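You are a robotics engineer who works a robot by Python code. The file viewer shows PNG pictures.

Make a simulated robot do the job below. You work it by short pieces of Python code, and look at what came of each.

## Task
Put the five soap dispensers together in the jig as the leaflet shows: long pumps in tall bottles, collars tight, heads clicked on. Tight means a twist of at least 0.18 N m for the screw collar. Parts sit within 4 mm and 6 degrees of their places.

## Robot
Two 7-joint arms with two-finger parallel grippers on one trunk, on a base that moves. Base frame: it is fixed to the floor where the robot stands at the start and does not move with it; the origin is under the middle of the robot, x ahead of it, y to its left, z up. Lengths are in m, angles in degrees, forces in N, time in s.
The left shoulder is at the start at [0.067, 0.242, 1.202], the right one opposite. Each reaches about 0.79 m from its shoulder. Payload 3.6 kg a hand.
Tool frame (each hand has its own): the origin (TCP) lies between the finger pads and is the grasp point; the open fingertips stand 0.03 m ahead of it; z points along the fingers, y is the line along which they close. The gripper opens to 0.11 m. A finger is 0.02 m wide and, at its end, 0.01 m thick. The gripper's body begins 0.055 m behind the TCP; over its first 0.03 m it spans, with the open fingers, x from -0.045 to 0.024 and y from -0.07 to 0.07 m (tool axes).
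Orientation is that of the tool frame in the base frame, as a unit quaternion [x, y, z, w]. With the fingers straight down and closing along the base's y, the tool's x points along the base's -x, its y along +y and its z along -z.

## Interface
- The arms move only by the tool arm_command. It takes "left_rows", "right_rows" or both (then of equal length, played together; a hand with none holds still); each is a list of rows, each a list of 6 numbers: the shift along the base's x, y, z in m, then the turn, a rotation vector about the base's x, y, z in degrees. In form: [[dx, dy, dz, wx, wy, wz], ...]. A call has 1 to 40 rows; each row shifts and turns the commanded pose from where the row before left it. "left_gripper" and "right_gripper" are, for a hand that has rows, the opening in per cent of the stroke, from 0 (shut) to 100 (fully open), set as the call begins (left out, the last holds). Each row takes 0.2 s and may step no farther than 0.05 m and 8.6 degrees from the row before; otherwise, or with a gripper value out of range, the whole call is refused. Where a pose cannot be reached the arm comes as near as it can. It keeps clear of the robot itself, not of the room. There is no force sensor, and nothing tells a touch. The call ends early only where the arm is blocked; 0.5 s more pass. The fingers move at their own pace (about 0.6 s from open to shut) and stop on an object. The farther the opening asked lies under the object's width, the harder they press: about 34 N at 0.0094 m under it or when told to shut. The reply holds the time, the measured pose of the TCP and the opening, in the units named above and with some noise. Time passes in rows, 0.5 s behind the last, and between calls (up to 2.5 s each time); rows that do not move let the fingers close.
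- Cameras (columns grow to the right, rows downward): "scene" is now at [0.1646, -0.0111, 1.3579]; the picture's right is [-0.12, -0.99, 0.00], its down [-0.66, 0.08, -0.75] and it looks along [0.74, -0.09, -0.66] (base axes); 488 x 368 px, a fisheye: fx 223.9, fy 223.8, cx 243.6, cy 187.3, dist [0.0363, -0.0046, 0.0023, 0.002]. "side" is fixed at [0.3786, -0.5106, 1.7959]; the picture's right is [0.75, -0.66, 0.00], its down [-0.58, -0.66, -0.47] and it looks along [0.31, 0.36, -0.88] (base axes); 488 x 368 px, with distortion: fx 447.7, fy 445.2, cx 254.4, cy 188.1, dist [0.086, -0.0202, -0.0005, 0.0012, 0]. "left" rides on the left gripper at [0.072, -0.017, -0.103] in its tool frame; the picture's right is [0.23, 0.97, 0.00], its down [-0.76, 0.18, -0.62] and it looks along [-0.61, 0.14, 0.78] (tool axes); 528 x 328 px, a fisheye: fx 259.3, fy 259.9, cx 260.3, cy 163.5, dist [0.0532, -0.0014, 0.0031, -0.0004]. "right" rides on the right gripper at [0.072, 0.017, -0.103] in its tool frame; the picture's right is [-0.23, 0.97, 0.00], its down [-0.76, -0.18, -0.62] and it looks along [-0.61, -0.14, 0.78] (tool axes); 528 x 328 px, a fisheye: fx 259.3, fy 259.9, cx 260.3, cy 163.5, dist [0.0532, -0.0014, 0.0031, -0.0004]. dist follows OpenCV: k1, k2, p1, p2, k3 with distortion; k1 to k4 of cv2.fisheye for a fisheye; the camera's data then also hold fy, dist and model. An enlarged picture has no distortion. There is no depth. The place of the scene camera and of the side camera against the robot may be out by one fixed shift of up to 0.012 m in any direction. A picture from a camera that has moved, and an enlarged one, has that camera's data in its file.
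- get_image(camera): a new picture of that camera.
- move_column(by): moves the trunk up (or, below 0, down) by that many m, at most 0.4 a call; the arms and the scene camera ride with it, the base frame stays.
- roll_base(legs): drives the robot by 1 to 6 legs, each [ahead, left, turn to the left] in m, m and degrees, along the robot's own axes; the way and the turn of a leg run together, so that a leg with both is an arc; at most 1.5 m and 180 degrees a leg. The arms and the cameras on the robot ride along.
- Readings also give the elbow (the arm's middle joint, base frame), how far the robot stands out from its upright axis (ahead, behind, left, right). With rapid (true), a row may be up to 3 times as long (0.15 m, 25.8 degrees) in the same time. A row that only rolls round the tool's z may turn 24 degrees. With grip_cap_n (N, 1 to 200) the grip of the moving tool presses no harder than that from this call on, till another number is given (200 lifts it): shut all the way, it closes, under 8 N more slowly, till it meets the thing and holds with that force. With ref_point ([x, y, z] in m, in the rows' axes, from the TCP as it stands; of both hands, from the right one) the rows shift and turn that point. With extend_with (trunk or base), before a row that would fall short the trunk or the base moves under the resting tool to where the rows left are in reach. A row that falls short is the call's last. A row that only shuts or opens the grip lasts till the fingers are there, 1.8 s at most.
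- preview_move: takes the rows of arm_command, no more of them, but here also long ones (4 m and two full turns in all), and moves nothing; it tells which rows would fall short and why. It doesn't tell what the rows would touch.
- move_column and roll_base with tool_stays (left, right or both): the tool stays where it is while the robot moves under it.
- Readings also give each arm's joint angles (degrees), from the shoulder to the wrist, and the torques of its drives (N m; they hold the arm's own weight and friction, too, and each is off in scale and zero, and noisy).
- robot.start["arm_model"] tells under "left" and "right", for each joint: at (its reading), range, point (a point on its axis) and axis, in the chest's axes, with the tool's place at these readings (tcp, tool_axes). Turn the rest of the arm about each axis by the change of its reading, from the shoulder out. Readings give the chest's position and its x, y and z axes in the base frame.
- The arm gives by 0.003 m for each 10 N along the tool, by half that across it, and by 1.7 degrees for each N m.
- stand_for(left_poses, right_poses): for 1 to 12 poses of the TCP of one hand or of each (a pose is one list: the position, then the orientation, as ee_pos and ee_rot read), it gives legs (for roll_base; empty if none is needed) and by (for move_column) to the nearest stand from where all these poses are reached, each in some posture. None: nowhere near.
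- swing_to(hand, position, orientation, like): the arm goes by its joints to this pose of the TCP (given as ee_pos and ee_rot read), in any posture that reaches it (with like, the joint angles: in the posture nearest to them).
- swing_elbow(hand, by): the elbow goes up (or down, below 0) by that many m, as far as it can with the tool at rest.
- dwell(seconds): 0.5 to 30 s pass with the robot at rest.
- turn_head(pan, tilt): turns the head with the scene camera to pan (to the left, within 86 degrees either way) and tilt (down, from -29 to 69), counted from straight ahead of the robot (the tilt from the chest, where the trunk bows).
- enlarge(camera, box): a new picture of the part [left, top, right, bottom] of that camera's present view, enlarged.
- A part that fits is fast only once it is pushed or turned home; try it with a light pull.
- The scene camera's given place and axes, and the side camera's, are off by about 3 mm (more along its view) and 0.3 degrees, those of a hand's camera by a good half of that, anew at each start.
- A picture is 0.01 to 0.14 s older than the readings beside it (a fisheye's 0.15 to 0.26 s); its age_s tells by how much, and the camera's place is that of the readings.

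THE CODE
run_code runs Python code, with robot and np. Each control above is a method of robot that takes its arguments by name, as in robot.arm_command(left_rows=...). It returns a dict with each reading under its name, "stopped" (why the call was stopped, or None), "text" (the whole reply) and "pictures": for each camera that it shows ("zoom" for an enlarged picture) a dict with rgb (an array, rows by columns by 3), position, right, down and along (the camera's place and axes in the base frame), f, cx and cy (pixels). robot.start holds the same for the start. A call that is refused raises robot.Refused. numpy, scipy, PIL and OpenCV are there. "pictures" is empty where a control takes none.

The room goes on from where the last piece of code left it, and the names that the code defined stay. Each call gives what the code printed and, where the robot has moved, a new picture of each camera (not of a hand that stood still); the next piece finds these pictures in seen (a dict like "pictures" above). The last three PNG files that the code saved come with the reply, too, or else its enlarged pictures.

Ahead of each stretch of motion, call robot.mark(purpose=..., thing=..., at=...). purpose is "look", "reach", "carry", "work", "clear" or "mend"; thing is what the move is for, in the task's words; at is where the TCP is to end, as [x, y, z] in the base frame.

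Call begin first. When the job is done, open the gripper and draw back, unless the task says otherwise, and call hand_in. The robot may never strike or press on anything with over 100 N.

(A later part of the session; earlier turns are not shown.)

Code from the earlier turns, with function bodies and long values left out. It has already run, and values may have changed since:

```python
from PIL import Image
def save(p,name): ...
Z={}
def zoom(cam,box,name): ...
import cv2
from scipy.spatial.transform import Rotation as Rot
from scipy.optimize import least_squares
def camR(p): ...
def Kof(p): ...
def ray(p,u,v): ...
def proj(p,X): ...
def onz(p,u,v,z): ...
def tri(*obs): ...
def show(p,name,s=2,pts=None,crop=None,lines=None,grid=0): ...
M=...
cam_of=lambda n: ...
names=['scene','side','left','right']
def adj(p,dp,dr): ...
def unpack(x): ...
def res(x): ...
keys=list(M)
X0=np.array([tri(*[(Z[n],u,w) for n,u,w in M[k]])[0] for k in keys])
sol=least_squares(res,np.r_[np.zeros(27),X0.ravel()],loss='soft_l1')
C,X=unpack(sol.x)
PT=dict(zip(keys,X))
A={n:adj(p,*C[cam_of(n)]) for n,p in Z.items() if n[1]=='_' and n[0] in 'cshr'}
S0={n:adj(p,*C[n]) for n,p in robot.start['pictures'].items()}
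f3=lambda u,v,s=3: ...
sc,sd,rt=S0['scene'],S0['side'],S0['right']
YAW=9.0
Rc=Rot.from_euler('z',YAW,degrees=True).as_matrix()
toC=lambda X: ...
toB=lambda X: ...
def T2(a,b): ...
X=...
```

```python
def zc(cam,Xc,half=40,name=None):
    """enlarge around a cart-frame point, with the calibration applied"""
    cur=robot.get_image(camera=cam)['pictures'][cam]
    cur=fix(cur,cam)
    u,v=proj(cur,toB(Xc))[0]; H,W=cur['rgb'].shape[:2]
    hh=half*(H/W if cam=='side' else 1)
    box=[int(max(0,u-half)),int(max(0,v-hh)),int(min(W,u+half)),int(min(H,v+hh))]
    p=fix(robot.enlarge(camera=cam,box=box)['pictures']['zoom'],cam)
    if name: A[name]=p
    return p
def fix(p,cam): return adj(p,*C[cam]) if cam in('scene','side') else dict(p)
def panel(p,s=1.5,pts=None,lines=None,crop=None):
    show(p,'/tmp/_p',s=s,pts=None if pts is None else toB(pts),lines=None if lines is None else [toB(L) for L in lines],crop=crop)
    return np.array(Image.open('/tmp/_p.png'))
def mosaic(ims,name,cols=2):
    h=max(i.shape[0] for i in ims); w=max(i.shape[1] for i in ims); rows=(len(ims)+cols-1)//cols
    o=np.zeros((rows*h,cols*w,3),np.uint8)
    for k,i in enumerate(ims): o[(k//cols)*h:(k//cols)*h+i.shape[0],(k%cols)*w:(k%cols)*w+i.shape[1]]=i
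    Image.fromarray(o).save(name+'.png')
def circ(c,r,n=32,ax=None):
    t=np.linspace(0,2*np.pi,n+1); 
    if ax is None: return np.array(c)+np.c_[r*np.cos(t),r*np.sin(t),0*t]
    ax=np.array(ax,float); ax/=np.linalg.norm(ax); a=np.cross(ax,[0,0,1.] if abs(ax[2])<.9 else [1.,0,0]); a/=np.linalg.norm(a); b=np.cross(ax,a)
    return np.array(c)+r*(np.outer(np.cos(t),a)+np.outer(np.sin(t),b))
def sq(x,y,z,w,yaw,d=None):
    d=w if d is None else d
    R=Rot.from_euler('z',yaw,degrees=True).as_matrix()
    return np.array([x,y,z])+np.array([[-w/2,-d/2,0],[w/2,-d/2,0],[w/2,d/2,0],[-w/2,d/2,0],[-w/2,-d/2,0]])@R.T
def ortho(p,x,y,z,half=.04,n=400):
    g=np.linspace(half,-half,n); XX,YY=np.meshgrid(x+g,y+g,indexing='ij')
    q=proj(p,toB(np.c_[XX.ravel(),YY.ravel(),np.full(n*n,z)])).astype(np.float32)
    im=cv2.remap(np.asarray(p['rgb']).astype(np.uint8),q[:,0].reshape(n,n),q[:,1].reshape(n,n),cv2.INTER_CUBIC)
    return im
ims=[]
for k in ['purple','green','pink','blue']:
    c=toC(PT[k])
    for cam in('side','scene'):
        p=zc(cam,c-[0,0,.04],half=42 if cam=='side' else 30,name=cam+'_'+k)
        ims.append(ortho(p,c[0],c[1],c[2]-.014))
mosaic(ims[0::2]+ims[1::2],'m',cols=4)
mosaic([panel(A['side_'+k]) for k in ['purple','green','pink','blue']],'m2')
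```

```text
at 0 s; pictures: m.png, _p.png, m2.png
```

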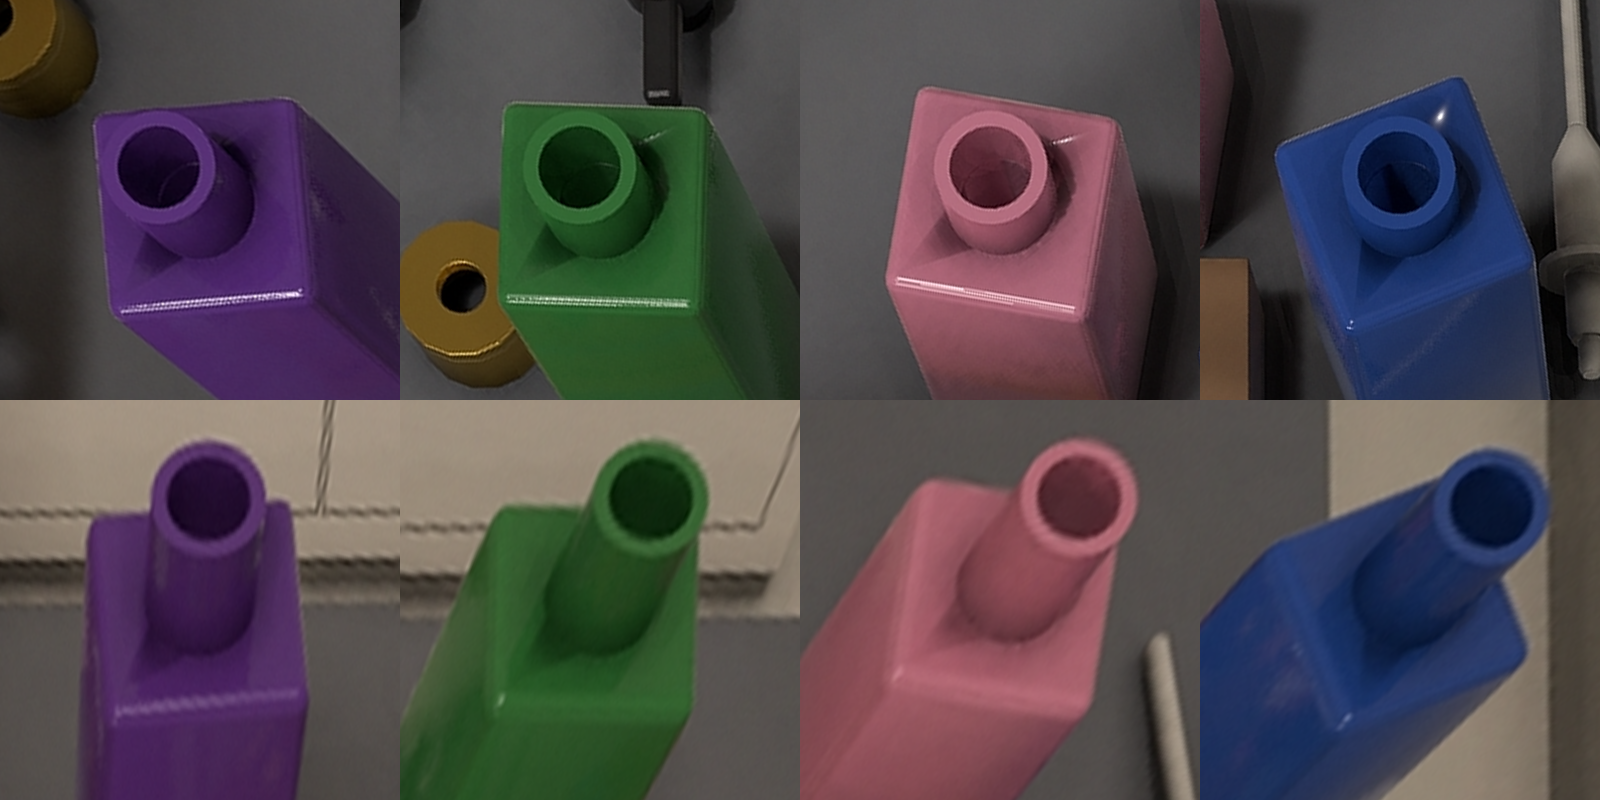

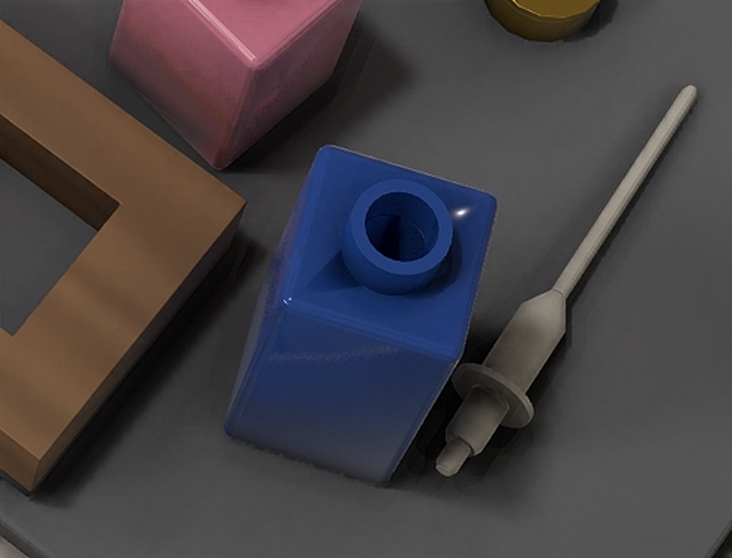

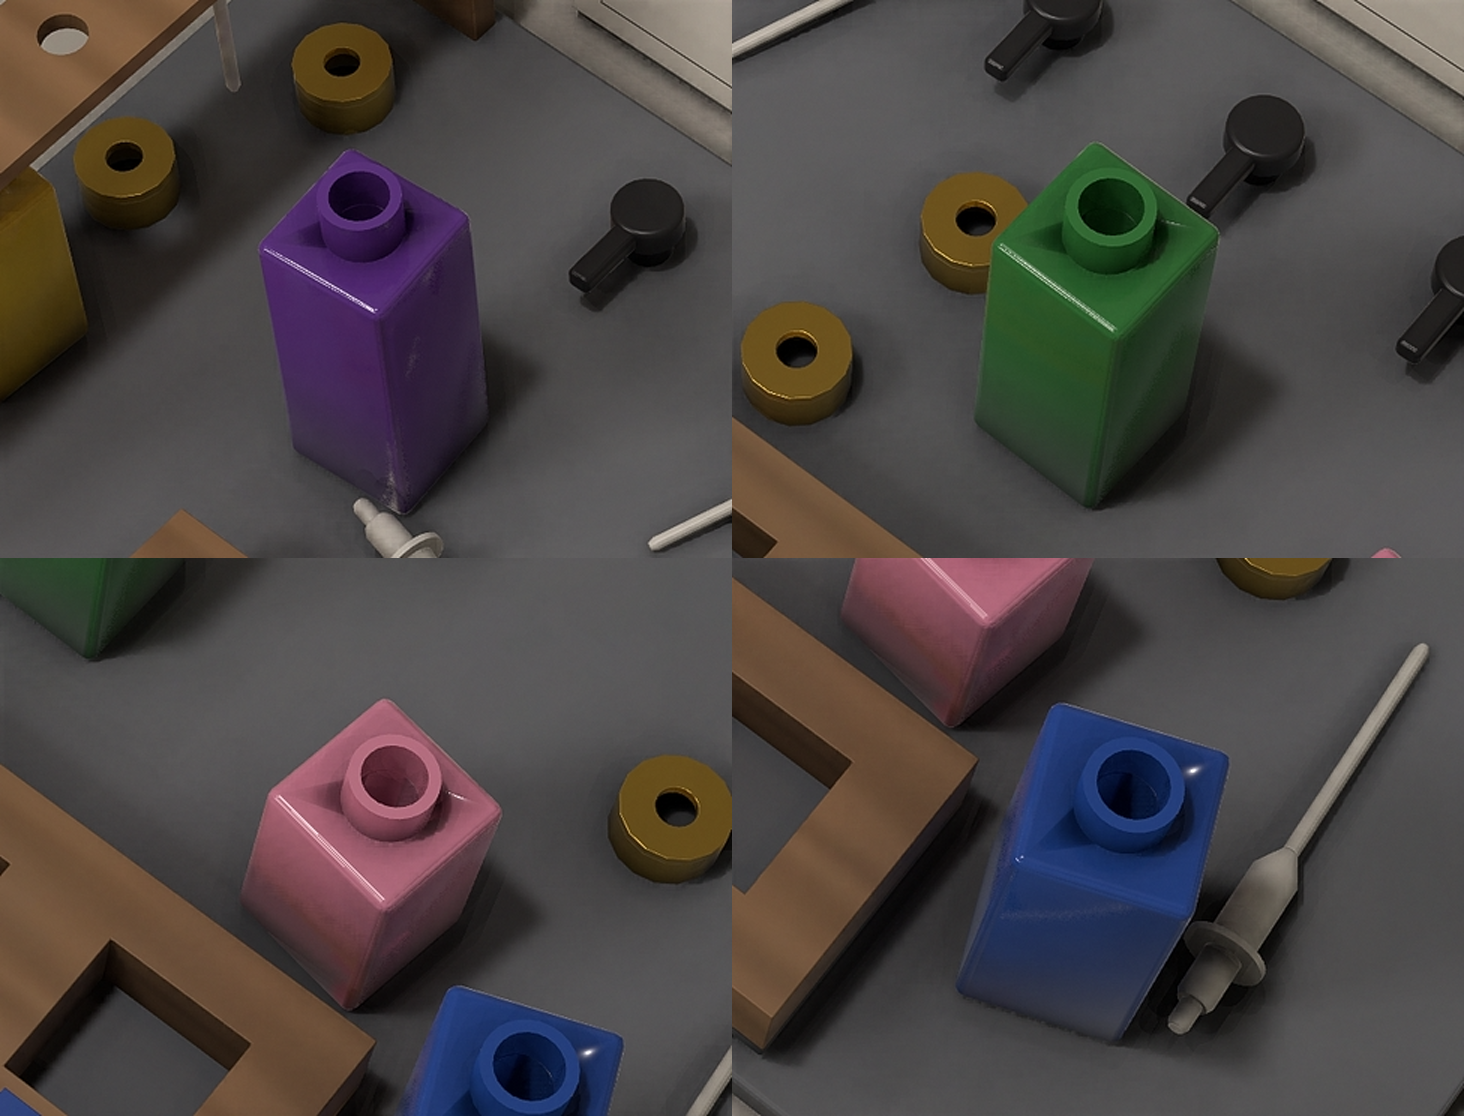

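```python
import io
def panel(p,s=1.5,pts=None,lines=None,crop=None):
    im=np.asarray(p['rgb']).astype(np.uint8); x0=y0=0
    if crop is not None:
        x0,y0,x1,y1=[int(c) for c in crop]; x0=max(x0,0); y0=max(y0,0); im=im[y0:y1,x0:x1]
    im=cv2.resize(im,None,fx=s,fy=s,interpolation=cv2.INTER_CUBIC)
    T=lambda q:(int(round(((q[0]-x0+.5)*s-.5)*16)),int(round(((q[1]-y0+.5)*s-.5)*16)))
    for L in (lines or []):
        q=np.clip(proj(p,toB(L)),-5000,5000)
        for a,b in zip(q[:-1],q[1:]): cv2.line(im,T(a),T(b),(0,255,255),1,cv2.LINE_AA,4)
    if pts is not None:
        for q in proj(p,toB(pts)): cv2.circle(im,T(q),32,(255,0,0),-1,cv2.LINE_AA,4)
    return im
def triC(*obs):
    X,e=tri(*obs); return toC(X),e
onzC=lambda p,u,v,z: toC(onz(p,u,v,z))
ZM=0.865
def bottle_lines(x,y,yaw,h,z0=ZM):
    a=sq(x,y,z0,.04,yaw); b=sq(x,y,z0+h-.016,.04,yaw)
    return [a,b,circ([x,y,z0+h],.0112),circ([x,y,z0+h],.008)]+[np.array([a[i],b[i]]) for i in range(4)]
print('yellow neck',onzC(A['h_b'],361,180,.9476),onzC(A['h_y'],265,316,.9476))
yc=onzC(A['h_b'],361,180,.9476)
zc('side',yc-[0,0,.04],42,'side_yellow')
zc('side',[.8,-.19,.87],45,'side_p1'); zc('side',[.68,-.17,.87],45,'side_p2'); zc('side',[.71,-.53,.87],45,'side_p3')
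mosaic([panel(A[k]) for k in ['side_yellow','side_p1','side_p2','side_p3']],'m')
mosaic([panel(A['h_y'],lines=bottle_lines(yc[0],yc[1],0,.0826)),panel(A['r_y'],lines=bottle_lines(yc[0],yc[1],0,.0826)),ortho(A['h_y'],yc[0],yc[1],.9316,n=600),ortho(A['side_yellow'],yc[0],yc[1],ZM,n=600)],'m2')
```

```text
yellow neck [0.6772 0.0273 0.9476] [0.6778 0.0269 0.9476]
at 0 s; pictures: m.png, m2.png
```

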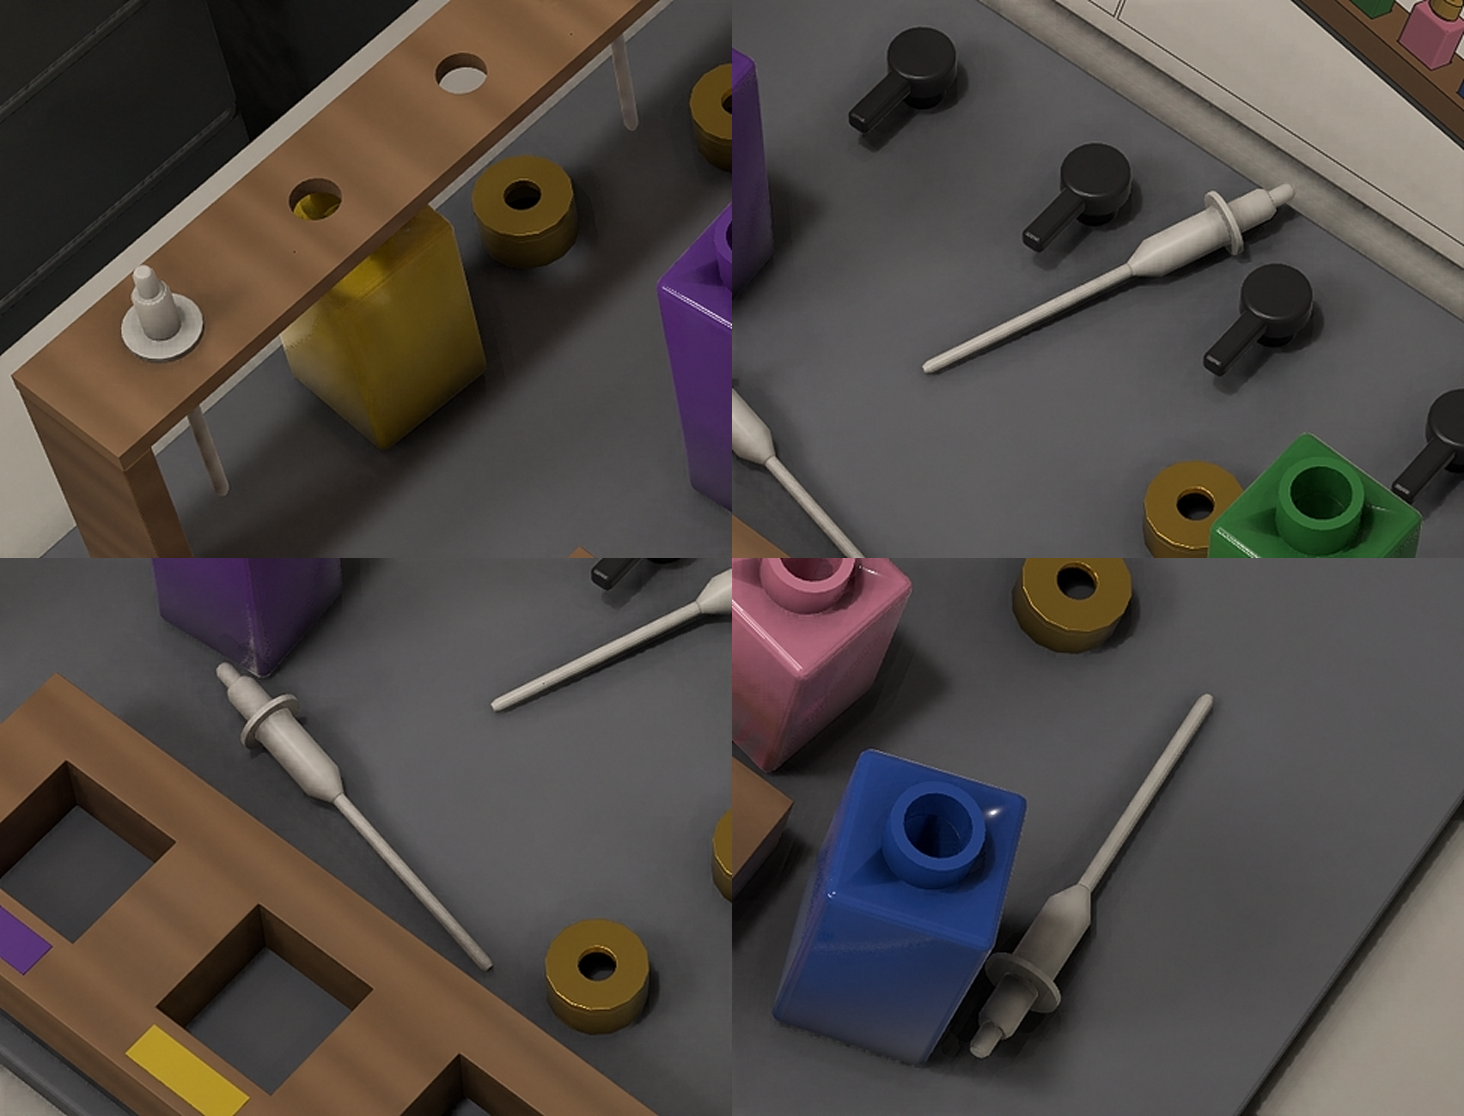

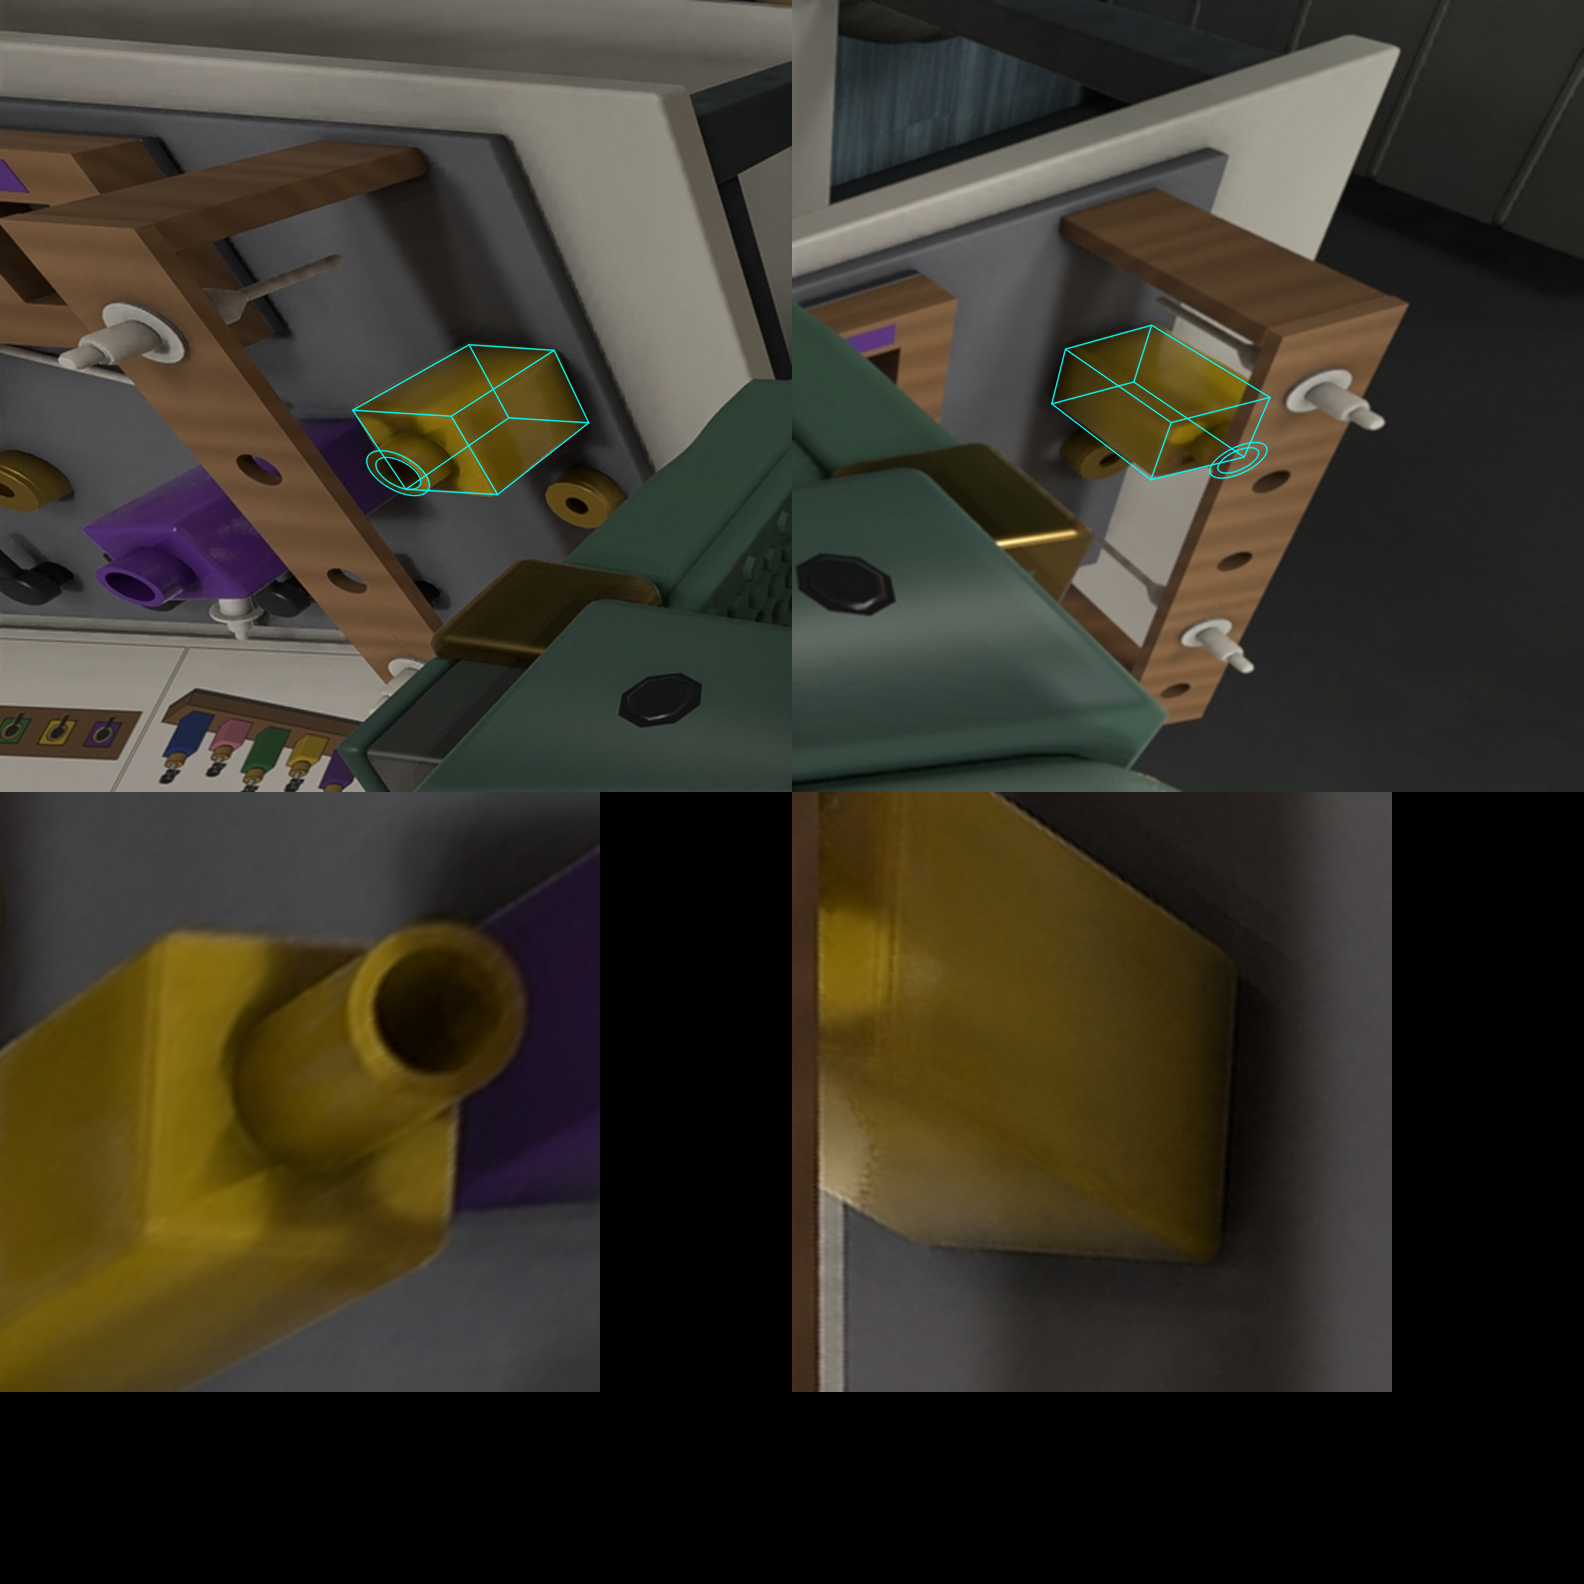

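```python
st=robot.start
def tool_lines(pos,quat,w=.11):
    R=Rot.from_quat(quat).as_matrix(); P=lambda a: toC(np.array(pos)+np.array(a)@R.T)
    L=[]
    for z in(-.055,-.085): L.append(P([[-.045,-.07,z],[.024,-.07,z],[.024,.07,z],[-.045,.07,z],[-.045,-.07,z]]))
    for s in(1,-1): L.append(P([[-.01,s*w/2,-.055],[-.01,s*w/2,.03],[.01,s*w/2,.03],[.01,s*w/2,-.055]]))
    return L
p=fix(robot.enlarge(camera='scene',box=[378,60,488,220])['pictures']['zoom'],'scene'); A['grip']=p
q=fix(robot.enlarge(camera='side',box=[0,235,190,368])['pictures']['zoom'],'side'); A['base']=q
mosaic([panel(p,2),panel(p,2,lines=tool_lines(st['right_ee_pos'],st['right_ee_rot']))],'m')
mosaic([panel(q,2)],'m2',1)
mosaic([panel(S0['right'],2,lines=[np.concatenate([np.linspace(a,b,10) for a,b in zip(L[:-1],L[1:])]) for L in tool_lines(st['right_ee_pos'],st['right_ee_rot'])])],'m3',1)
for z in(.1,.2,.3,.4): print(z,onz(sd,*f3(505,1012),z),onz(sd,*f3(500,915),z),onz(sc,*f3(1243,1092),z))
```

```text
0.1 [ 0.34 -0.08  0.1 ] [0.4032 0.0188 0.1   ] [-0.0048 -0.9629  0.1   ]
0.2 [ 0.3424 -0.1053  0.2   ] [ 0.4018 -0.0123  0.2   ] [ 0.0088 -0.8875  0.2   ]
0.3 [ 0.3448 -0.1306  0.3   ] [ 0.4005 -0.0434  0.3   ] [ 0.0224 -0.812   0.3   ]
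0.4 [ 0.3472 -0.1559  0.4   ] [ 0.3992 -0.0745  0.4   ] [ 0.0361 -0.7366  0.4   ]
at 0 s; pictures: m.png, m2.png, m3.png
```

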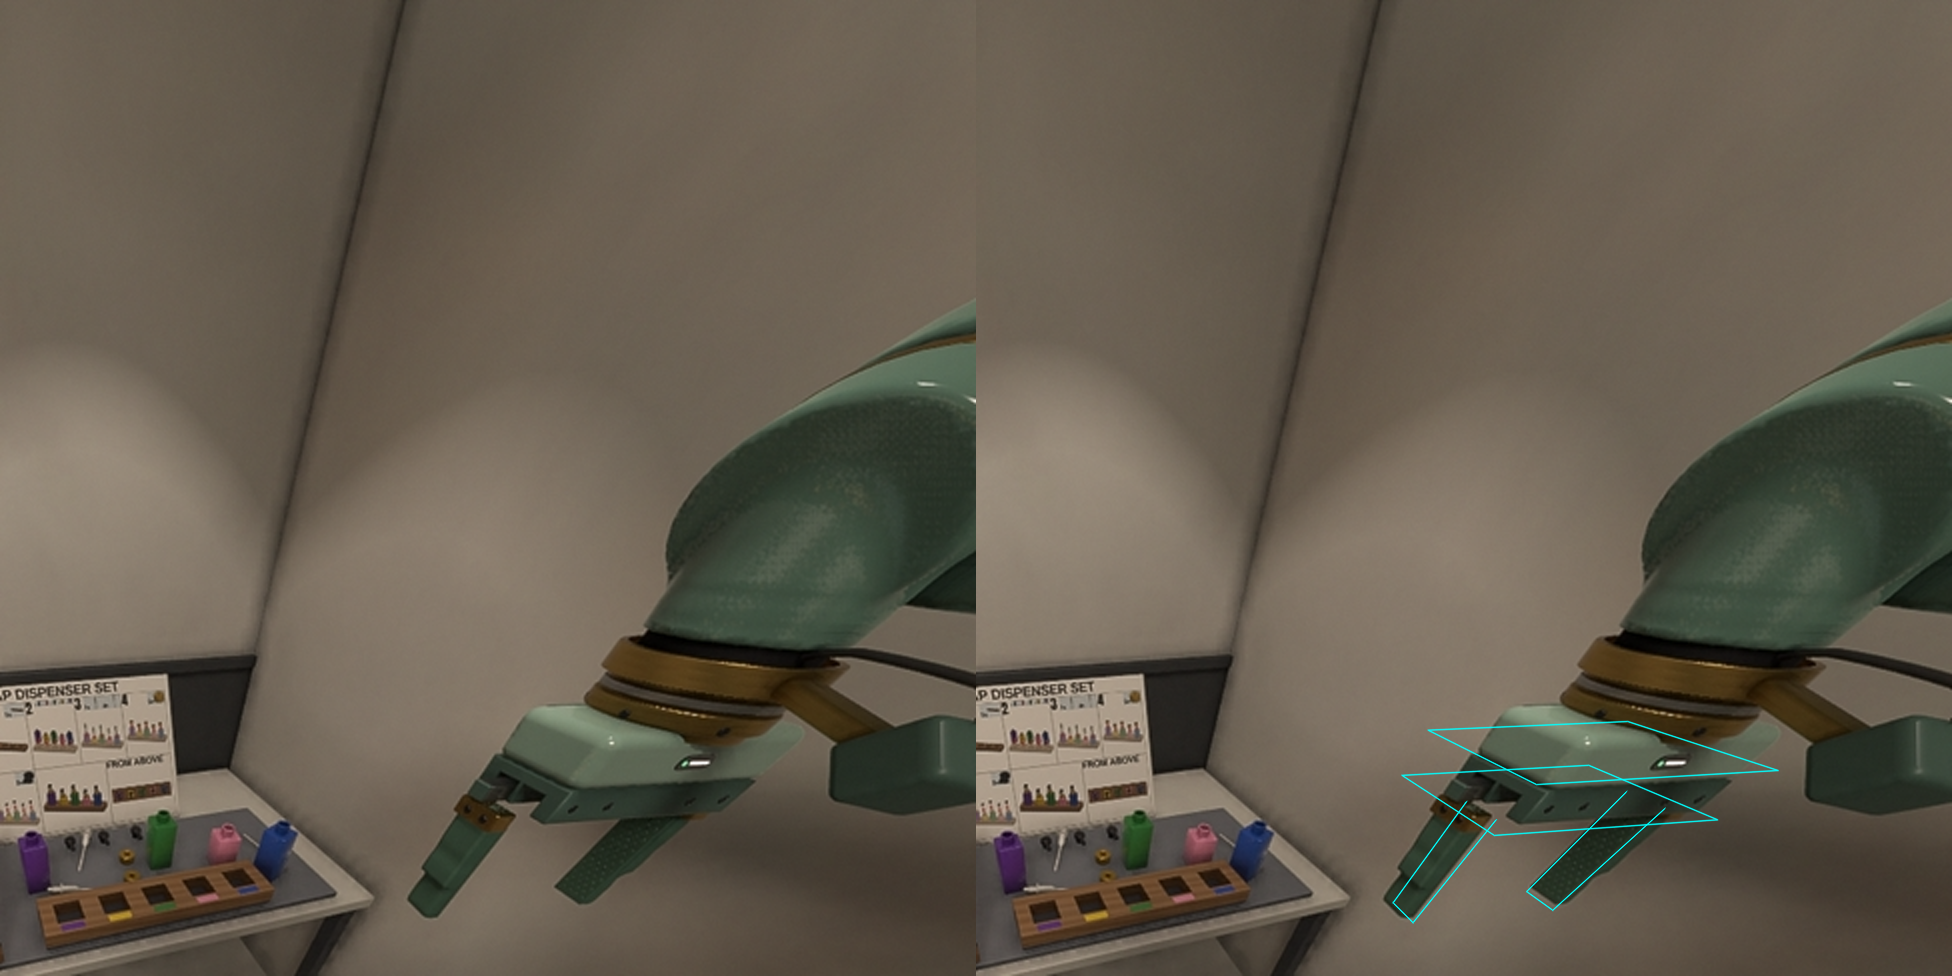

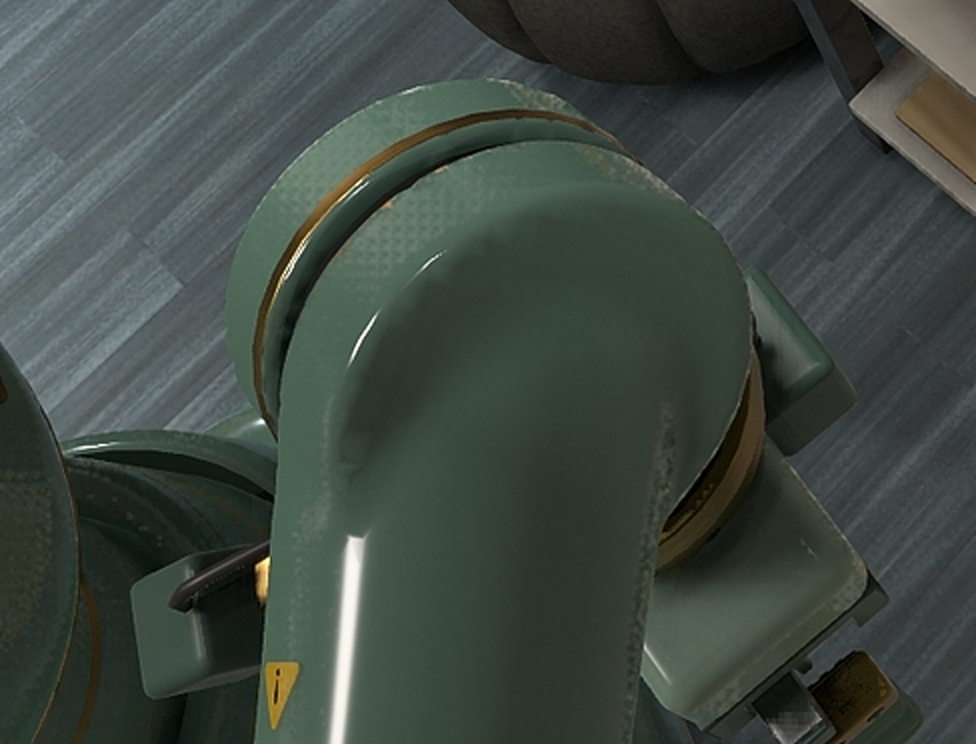

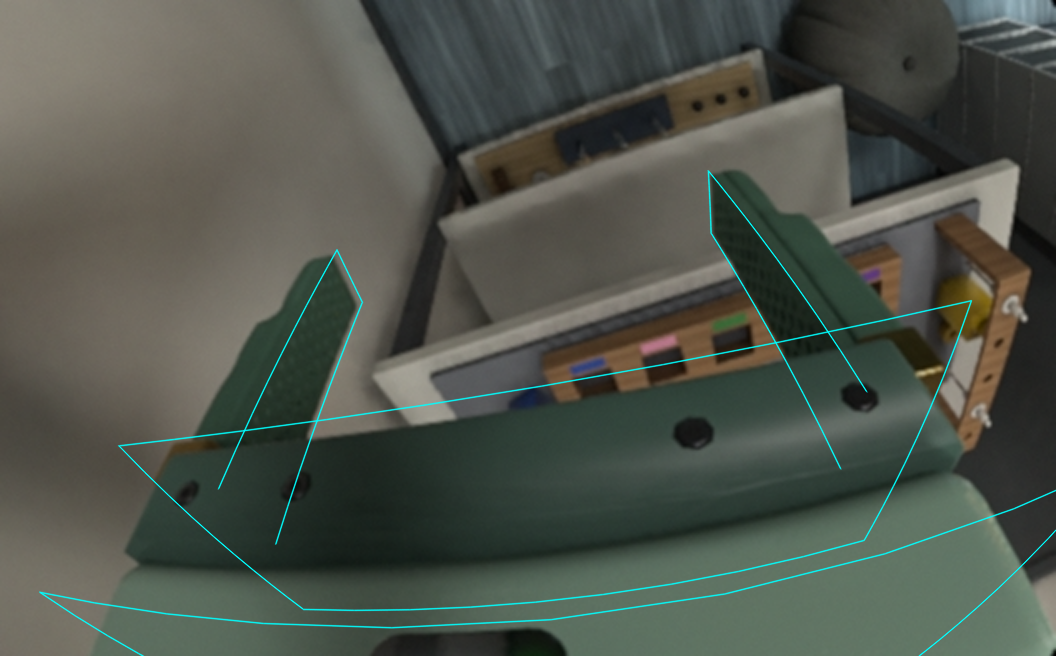

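```python
Rr=Rot.from_quat(st['right_ee_rot']).as_matrix()
for a,b in [((543,823),(890,341)),((753,781),(175,455)),((533,787),(962,452))]:
    X,e=tri((A['grip'],*f3(*a,2)),(rt,*f3(*b,2))); print((X-st['right_ee_pos'])@Rr,e)
AM=st['arm_model']
def fk(hand,q,chest):
    m=AM[hand]; R=np.eye(3); t=np.zeros(3); ax=[];pts=[]
    for i in range(7):
        a=np.array(m['axis'][i]); a/=np.linalg.norm(a); p=np.array(m['point'][i])
        ax.append(R@a); pts.append(R@p+t)
        Ri=Rot.from_rotvec(a*np.radians(q[i]-m['at'][i])).as_matrix()
        t=R@(p-Ri@p)+t; R=R@Ri
    P=R@np.array(m['tcp'])+t; O=R@np.array(m['tool_axes']).T
    cp,cR=chest
    return cp+cR@P,cR@O,np.array(ax)@cR.T,np.array(pts)@cR.T+cp
def chest_of(r): return Rc.T@np.array(r['chest position']),Rc.T@np.array(r['chest axes']).T
def ik(hand,q0,P,O,chest,it=80,pref=None,kp=0.0):
    q=np.array(q0,float); rg=np.array(AM[hand]['range'])
    for _ in range(it):
        p,o,ax,pts=fk(hand,q,chest)
        e=np.r_[P-p,0.2*Rot.from_matrix(O@o.T).as_rotvec()]
        J=np.r_[np.cross(ax,p-pts).T,0.2*ax.T]
        Ji=J.T@np.linalg.inv(J@J.T+1e-4*np.eye(6))
        mid=rg.mean(1); half=(rg[:,1]-rg[:,0])/2; u=(q-mid)/half
        dq=Ji@e+(np.eye(7)-np.linalg.pinv(J)@J)@(-kp*u**5)
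        n=np.abs(dq).max(); dq*=min(1,.25/max(n,1e-9))
        q=np.clip(q+np.degrees(dq),rg[:,0],rg[:,1])
        if np.linalg.norm(e)<2e-4 and n<2e-3: break
    return q,np.linalg.norm(e)
def ori(zdir,xhint):
    z=np.array(zdir,float); z/=np.linalg.norm(z); x=np.array(xhint,float); x=x-z*(x@z); x/=np.linalg.norm(x)
    return np.c_[x,np.cross(z,x),z]
Rz=lambda a: Rot.from_euler('z',a,degrees=True).as_matrix()
Ry=lambda a: Rot.from_euler('y',a,degrees=True).as_matrix()
Rx=lambda a: Rot.from_euler('x',a,degrees=True).as_matrix()
DOWN=ori([0,0,-1],[-1,0,0])
dn=lambda yaw: Rz(yaw)@DOWN
def poseB(P,O): return list(toB(P))+list(Rot.from_matrix(Rc@O).as_quat())
print(fk('right',st['right_joint angles'],chest_of(st))[0],toC(st['right_ee_pos']))
r=robot.stand_for(right_poses=[poseB([.822,-.377,.9],dn(0)),poseB([.843,-.21,.9],dn(-23)),poseB([.6125,-.419,1.1],dn(0)),poseB([.822,-.168,.9],dn(0))],left_poses=[poseB([.822,-.099,.9],dn(0)),poseB([.766,.011,1.1],dn(0)),poseB([.6125,-.194,1.1],dn(0))])
print(r)
for q in [(0,290),(40,296),(45,318),(165,300),(180,350)]: print(q,onz(sd,*q,0.0),onz(sd,*q,0.3))
for q in [(200,0),(260,0),(330,0),(400,0)]: print(q,onz(rt,*q,0.0),onz(rt,*q,0.3))
for q in [(150,367),(200,367),(250,367),(300,367)]: print(q,onz(sc,*q,0.0),onz(sc,*q,0.3))
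```

```text
[ 0.0213  0.0547 -0.0582] [0.0013, 0.0013]
[ 0.0434 -0.0144 -0.0856] [0.0066, 0.0066]
[ 0.0107  0.0621 -0.0728] [0.0026, 0.0026]
[ 0.289  -0.3762  1.1825] [ 0.2893 -0.3751  1.1827]
{'stopped': None, 'text': 'legs: [[0.3, -0.15, 0.0], [0.0, 0.0, 15.0]]\nby: -0.1', 'legs': [[0.3, -0.15, 0.0], [0.0, 0.0, 15.0]], 'by': -0.1, 'pictures': {}}
(0, 290) [-0.0485  0.5358 -0.    ] [0.023  0.3615 0.3   ]
(40, 296) [0.0545 0.4103 0.    ] [0.1089 0.2569 0.3   ]
(45, 318) [0.0275 0.3199 0.    ] [0.0863 0.1815 0.3   ]
(165, 300) [0.4113 0.0686 0.    ] [ 0.4062 -0.0279  0.3   ]
(180, 350) [ 0.3441 -0.123   0.    ] [ 0.3501 -0.1875  0.3   ]
(200, 0) [ 0.271  -0.5904  0.    ] [ 0.2718 -0.5248  0.3   ]
(260, 0) [ 0.3446 -0.3236  0.    ] [ 0.3282 -0.3202  0.3   ]
(330, 0) [ 0.4044 -0.0045  0.    ] [ 0.374  -0.0757  0.3   ]
(400, 0) [0.4398 0.3532 0.    ] [0.4011 0.1985 0.3   ]
(150, 367) [0.2686 0.4939 0.    ] [0.2463 0.3828 0.3   ]
(200, 367) [0.2742 0.2081 0.    ] [0.2506 0.16   0.3   ]
(250, 367) [ 0.253  -0.0614  0.    ] [ 0.2341 -0.0502  0.3   ]
(300, 367) [ 0.2044 -0.3303  0.    ] [ 0.1962 -0.2598  0.3   ]
at 0 s; pictures: scene, side
```

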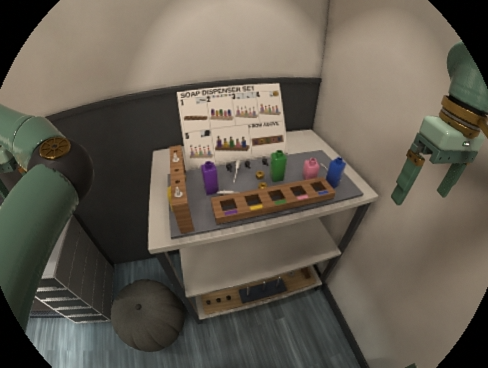

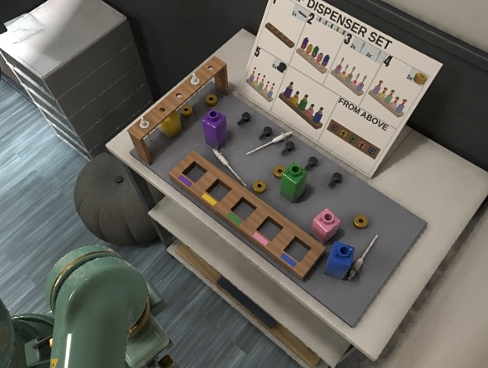

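```python
robot.mark(purpose='look',thing='jig and floor ahead of the base',at=list(st['right_ee_pos']))
r=robot.turn_head(pan=-20,tilt=54)
print(r['text'])
LAST=r
p=robot.get_image(camera='scene')['pictures']['scene']
mosaic([panel(fix(p,'scene'),3,lines=[np.linspace([x,-.5,.15],[x,.6,.15],30) for x in (0.1,.2,.3,.4)]+[np.linspace([0,y,.15],[.6,y,.15],30) for y in (-.3,-.2,0,.2,.3)])],'m',1)
```

```text
t: 1.1
left_ee_pos: [0.476, 0.4519, 1.1371]
left_ee_rot: [-0.001, 1.0, 0.0, 0.0]
left_grip_width: 0.1098
left_joint angles: [99.3, -12.5, 68.7, 86.9, 31.2, 145.7, 46.9]
left_joint torques: [17.07, -0.18, -7.49, 0.18, -0.08, -0.04, -0.13]
left_elbow: [0.378, 0.2001, 1.2206]
right_ee_pos: [0.3444, -0.3252, 1.1827]
right_ee_rot: [0.0, 1.0, 0.0, 0.001]
right_grip_width: 0.1099
right_joint angles: [163.3, 68.3, -129.7, 123.4, -101.6, 121.3, -172.5]
right_joint torques: [8.47, -9.04, 5.53, -2.45, -0.05, -0.01, -0.05]
right_elbow: [0.143, -0.5218, 1.3171]
trunk travel left (down, up): [-0.317, 0.446]
robot x, y, heading: [0.0011, 0.001, 0.2]
stands out: [0.535, 0.27, 0.521, 0.598]
chest position: [0.0478, -0.0008, 1.204]
chest axes: [[0.9911, 0.0, -0.1329], [0.0, 1.0, 0.0001], [0.1329, -0.0001, 0.9911]]
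head pan, tilt: [-20.1, 54.0]
at 1 s; pictures: scene, side, m.png
```

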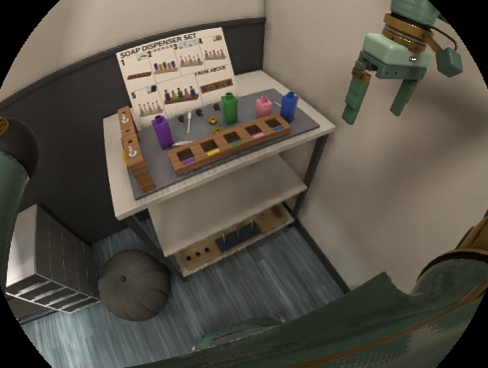

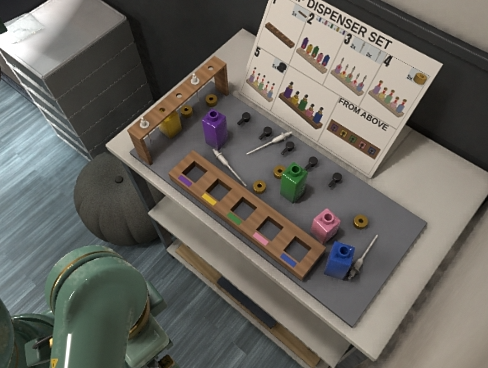

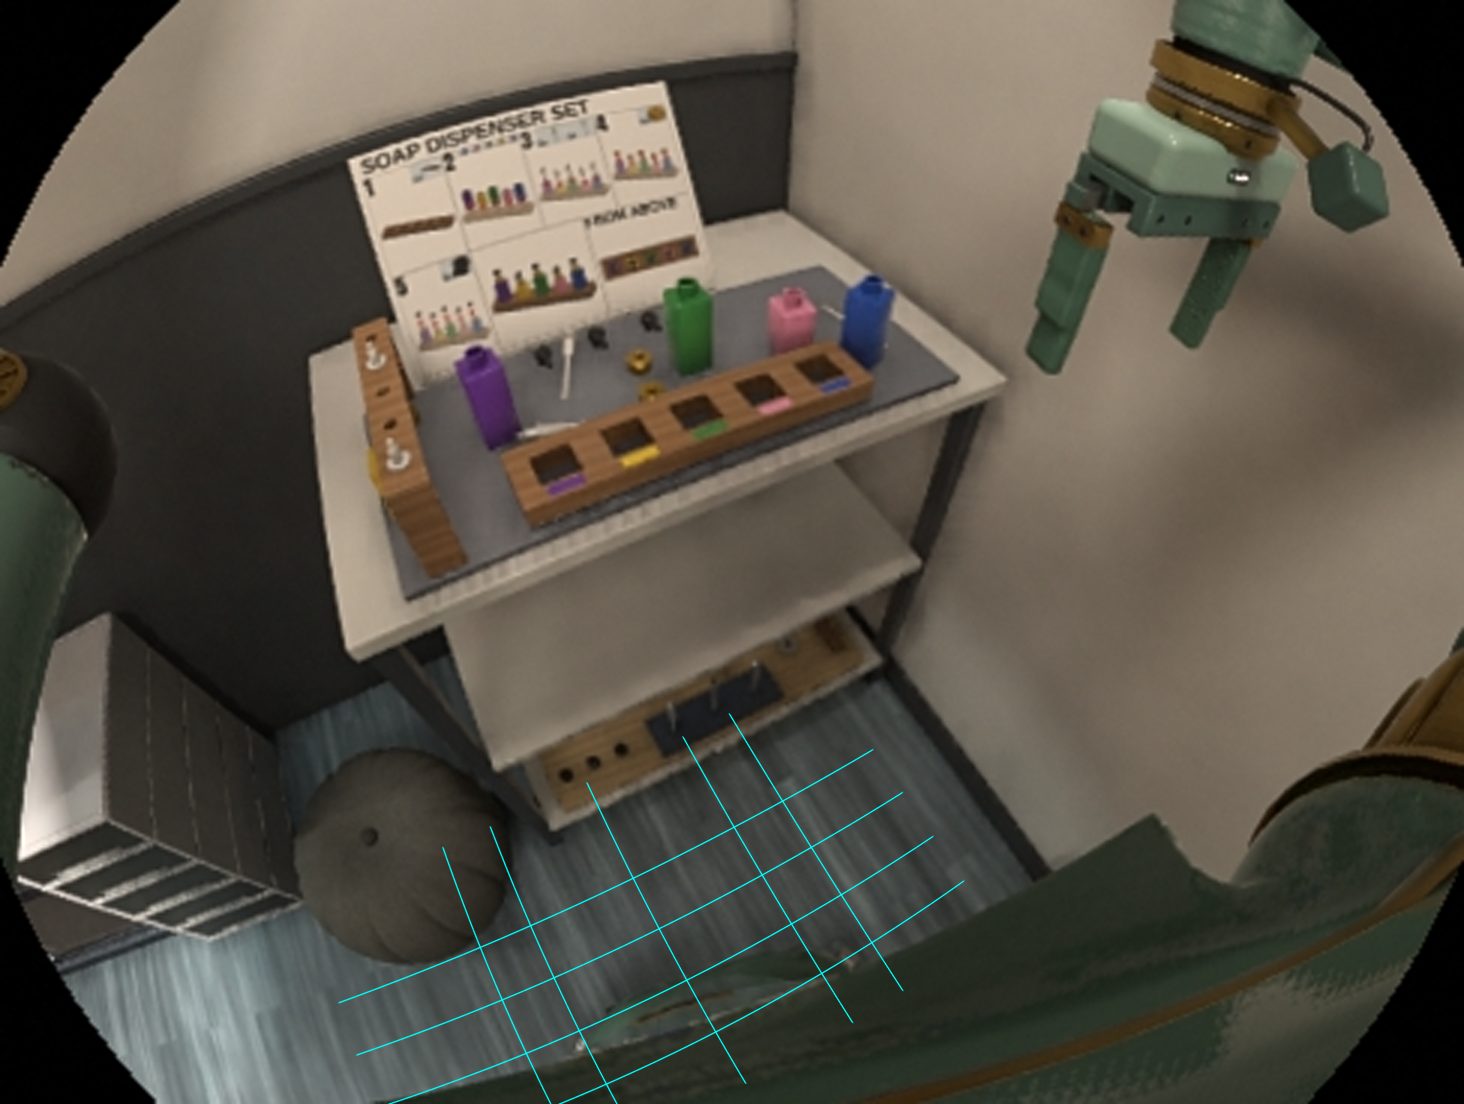

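```python
def chest_at(x,y,hd=0,dz=0):
    R=Rz(hd)@np.array(st['chest axes']).T
    return np.array([x,y,0])+Rz(hd)@np.array([.047,-.001,1.204+dz]),R
from scipy.spatial.transform import Slerp
def track(hand,q,poses,chest,kp=.05,pr=True):
    out=[]
    for nm,P,O in poses:
        p0,o0,_,_=fk(hand,q,chest); P=np.array(P,float)
        rv=Rot.from_matrix(O@o0.T).as_rotvec()
        n=int(max(np.linalg.norm(P-p0)/.03,np.linalg.norm(rv)/.15,1))+1; emax=0
        for i in range(1,n+1):
            q,e=ik(hand,q,p0+(P-p0)*i/n,Rot.from_rotvec(rv*i/n).as_matrix()@o0,chest,it=12,kp=kp); emax=max(emax,e)
        if pr: print('%-10s'%nm,np.round(q).astype(int),'err %.3f %.3f'%(e,emax),'elbow',np.round(fk(hand,q,chest)[3][3],2))
        out.append(q)
    return out
ch=chest_at(.25,-.02)
print('RIGHT')
o=track('right',st['right_joint angles'],[('blue',[.64,-.5,1.06],dn(21.7)),('blue',[.64,-.5,.96],dn(21.7)),('pk5',[.6125,-.419,1.0],dn(0)),('pink',[.69,-.43,.93],dn(-9)),('pk4',[.6125,-.344,.94],dn(0)),('green',[.727,-.318,.96],dn(-2)),('pk3',[.6125,-.269,.96],dn(0)),('purple',[.724,-.085,.96],dn(5)),('pk1',[.6125,-.119,.96],dn(0)),('head5',[.822,-.377,.9],dn(0)),('pk5',[.6125,-.419,1.04],dn(0))],ch)
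print('LEFT')
o=track('left',st['left_joint angles'],[('yel',[.676,.1,1.02],Rx(-35)@dn(-90)),('yel',[.676,.03,.93],Rx(-35)@dn(-90)),('pk2',[.6125,-.194,.94],Rx(-35)@dn(-90))],ch)
o=track('left',st['left_joint angles'],[('yel',[.676,.1,1.02],Rx(-35)@dn(90)),('yel',[.676,.03,.93],Rx(-35)@dn(90)),('pk2',[.6125,-.194,.94],Rx(-35)@dn(90))],ch)
print(Rx(-35)@dn(90))
```

```text
RIGHT
blue       [ 161   84 -147  107 -120  113 -172] err 0.165 0.165 elbow [ 0.36 -0.57  1.23]
blue       [ 126   86 -129  107 -120   94 -172] err 0.130 0.130 elbow [ 0.37 -0.57  1.21]
pk5        [ 113   86 -108  124 -124  105 -172] err 0.012 0.012 elbow [ 0.37 -0.57  1.21]
pink       [ 100   72 -108  104 -119   89 -165] err 0.000 0.000 elbow [ 0.44 -0.55  1.2 ]
pk4        [ 101   74 -109  128 -127   92 -153] err 0.000 0.000 elbow [ 0.43 -0.56  1.2 ]
green      [ 103   56 -107  104 -117   92 -158] err 0.000 0.000 elbow [ 0.51 -0.5   1.21]
pk3        [ 104   62 -108  131 -124   94 -138] err 0.000 0.000 elbow [ 0.49 -0.52  1.21]
purple     [ 102   20 -105   95 -113   90 -138] err 0.000 0.000 elbow [ 0.62 -0.35  1.22]
pk1        [ 104   31 -107  124 -120   90 -114] err 0.000 0.000 elbow [ 0.6  -0.4   1.22]
head5      [ 100   42 -117   68 -101   79 -172] err 0.027 0.027 elbow [ 0.56 -0.45  1.2 ]
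pk5        [ 123   86 -111  123 -123  113 -172] err 0.026 0.026 elbow [ 0.37 -0.57  1.21]
LEFT
yel        [142 -23 147 120  61  89  -1] err 0.102 0.102 elbow [0.54 0.11 1.39]
yel        [132 -23 147 121  81  80  -3] err 0.202 0.202 elbow [0.57 0.11 1.35]
pk2        [166 -23 147 144 107  86 -12] err 0.574 0.574 elbow [0.45 0.11 1.47]
yel        [141 -23 147 120  61  92 172] err 0.090 0.100 elbow [0.55 0.11 1.38]
yel        [131 -23 147 121  81  80 172] err 0.197 0.197 elbow [0.57 0.11 1.34]
pk2        [167 -23 147 144 106  85 168] err 0.576 0.576 elbow [0.44 0.11 1.47]
[[-0.     -1.      0.    ]
 [-0.8192  0.     -0.5736]
 [ 0.5736 -0.     -0.8192]]
at 1 s; pictures: none, as the robot has not moved
```

```python
rng=np.random.default_rng(0)
def sols(hand,P,O,chest,n=25,kp=.3):
    rg=np.array(AM[hand]['range']); out=[]
    for _ in range(n):
        q,e=ik(hand,rng.uniform(rg[:,0],rg[:,1])*.8,np.array(P,float),O,chest,it=60,kp=kp)
        if e<2e-3 and not any(np.abs(q-o).max()<25 for o in out): out.append(q)
    for q in sorted(out,key=lambda q:(q[5]>0,q[2])): print('   ',np.round(q).astype(int),'elbow',np.round(fk(hand,q,chest)[3][3],2),'margin',int(np.minimum(q-rg[:,0],rg[:,1]-q).min()))
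    return out
for nm,h,P,O in [('pk4','right',[.6125,-.344,.96],dn(0)),('blue','right',[.64,-.5,.96],dn(22)),('yel','left',[.676,.03,.93],Rx(-35)@dn(90)),('rp1','left',[.6,.01,1.02],dn(0))]:
    print(nm); sols(h,P,O,ch)
```

```text
pk4
    [  63   74  -63  129  115 -111   89] elbow [ 0.41 -0.56  1.15] margin 14
    [-34 122  20 129 111 -65  73] elbow [ 0.45 -0.52  1.31] margin 14
    [ 100   75 -103  129 -126   97 -155] elbow [ 0.42 -0.56  1.2 ] margin 14
blue
    [ 76  87 -77 107 117 -99  29] elbow [ 0.36 -0.57  1.19] margin 37
    [  35   84  -32  107  116 -105   31] elbow [ 0.36 -0.57  1.17] margin 37
    [-20 105   7 107 119 -78  20] elbow [ 0.38 -0.56  1.26] margin 37
    [  89  -15   90  107  -45 -110  -79] elbow [ 0.62 -0.21  1.15] margin 8
    [  68   86  -68  107 -125  100  148] elbow [ 0.36 -0.57  1.19] margin 24
    [  40   85  -38  107 -128  104  146] elbow [ 0.36 -0.57  1.17] margin 26
    [-25 138 -16 107 -55  40 147] elbow [ 0.46 -0.48  1.38] margin 9
    [ -22  102   12  107 -109   82  155] elbow [ 0.38 -0.57  1.25] margin 17
    [100 -14 102 107  63  94  37] elbow [ 0.63 -0.22  1.21] margin 9
yel
    [  96   38 -110  111  106  -44  168] elbow [0.58 0.39 1.18] margin 4
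    [ 118   25 -139  111  -57   17  -48] elbow [0.6  0.34 1.28] margin 8
    [  85   40  -96  111 -106   55  -38] elbow [0.57 0.4  1.14] margin 32
    [  27   -2  -13  111  155  154 -118] elbow [0.45 0.2  0.92] margin 8
rp1
    [ 112   18 -102  119  126  -92  126] elbow [0.61 0.29 1.27] margin 24
    [ 113   18 -104  119 -107   90 -108] elbow [0.61 0.29 1.28] margin 24
at 1 s; pictures: none, as the robot has not moved
```

```python
robot.mark(purpose='reach',thing='bottles on the cart',at=[float(v) for v in toB([.594,-.345,1.183])])
r=robot.roll_base(legs=[[0.25,0.0,8.8]])
print(r['text']); LAST=r
```

```text
t: 4.7
left_ee_pos: [0.6559, 0.5349, 1.1375]
left_ee_rot: [-0.073, 0.997, 0.0, 0.0]
left_grip_width: 0.1098
left_joint angles: [99.3, -12.5, 68.8, 87.0, 31.1, 145.6, 46.8]
left_joint torques: [16.7, -0.49, -7.44, 0.43, 0.01, -0.04, -0.09]
left_elbow: [0.5983, 0.2723, 1.2201]
right_ee_pos: [0.6416, -0.2528, 1.1828]
right_ee_rot: [-0.073, 0.997, 0.0, -0.001]
right_grip_width: 0.1099
right_joint angles: [163.3, 68.4, -129.7, 123.5, -101.7, 121.4, -172.5]
right_joint torques: [8.49, -8.48, 5.63, -2.93, -0.09, 0.02, 0.03]
right_elbow: [0.4674, -0.477, 1.3173]
trunk travel left (down, up): [-0.317, 0.446]
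robot x, y, heading: [0.2509, 0.0199, 8.4]
stands out: [0.535, 0.29, 0.521, 0.598]
chest position: [0.3003, 0.025, 1.2041]
chest axes: [[0.9804, 0.1455, -0.1327], [-0.1468, 0.9892, 0.0001], [0.1313, 0.0194, 0.9912]]
head pan, tilt: [-20.1, 54.0]
at 5 s; pictures: scene, right, left, side
```

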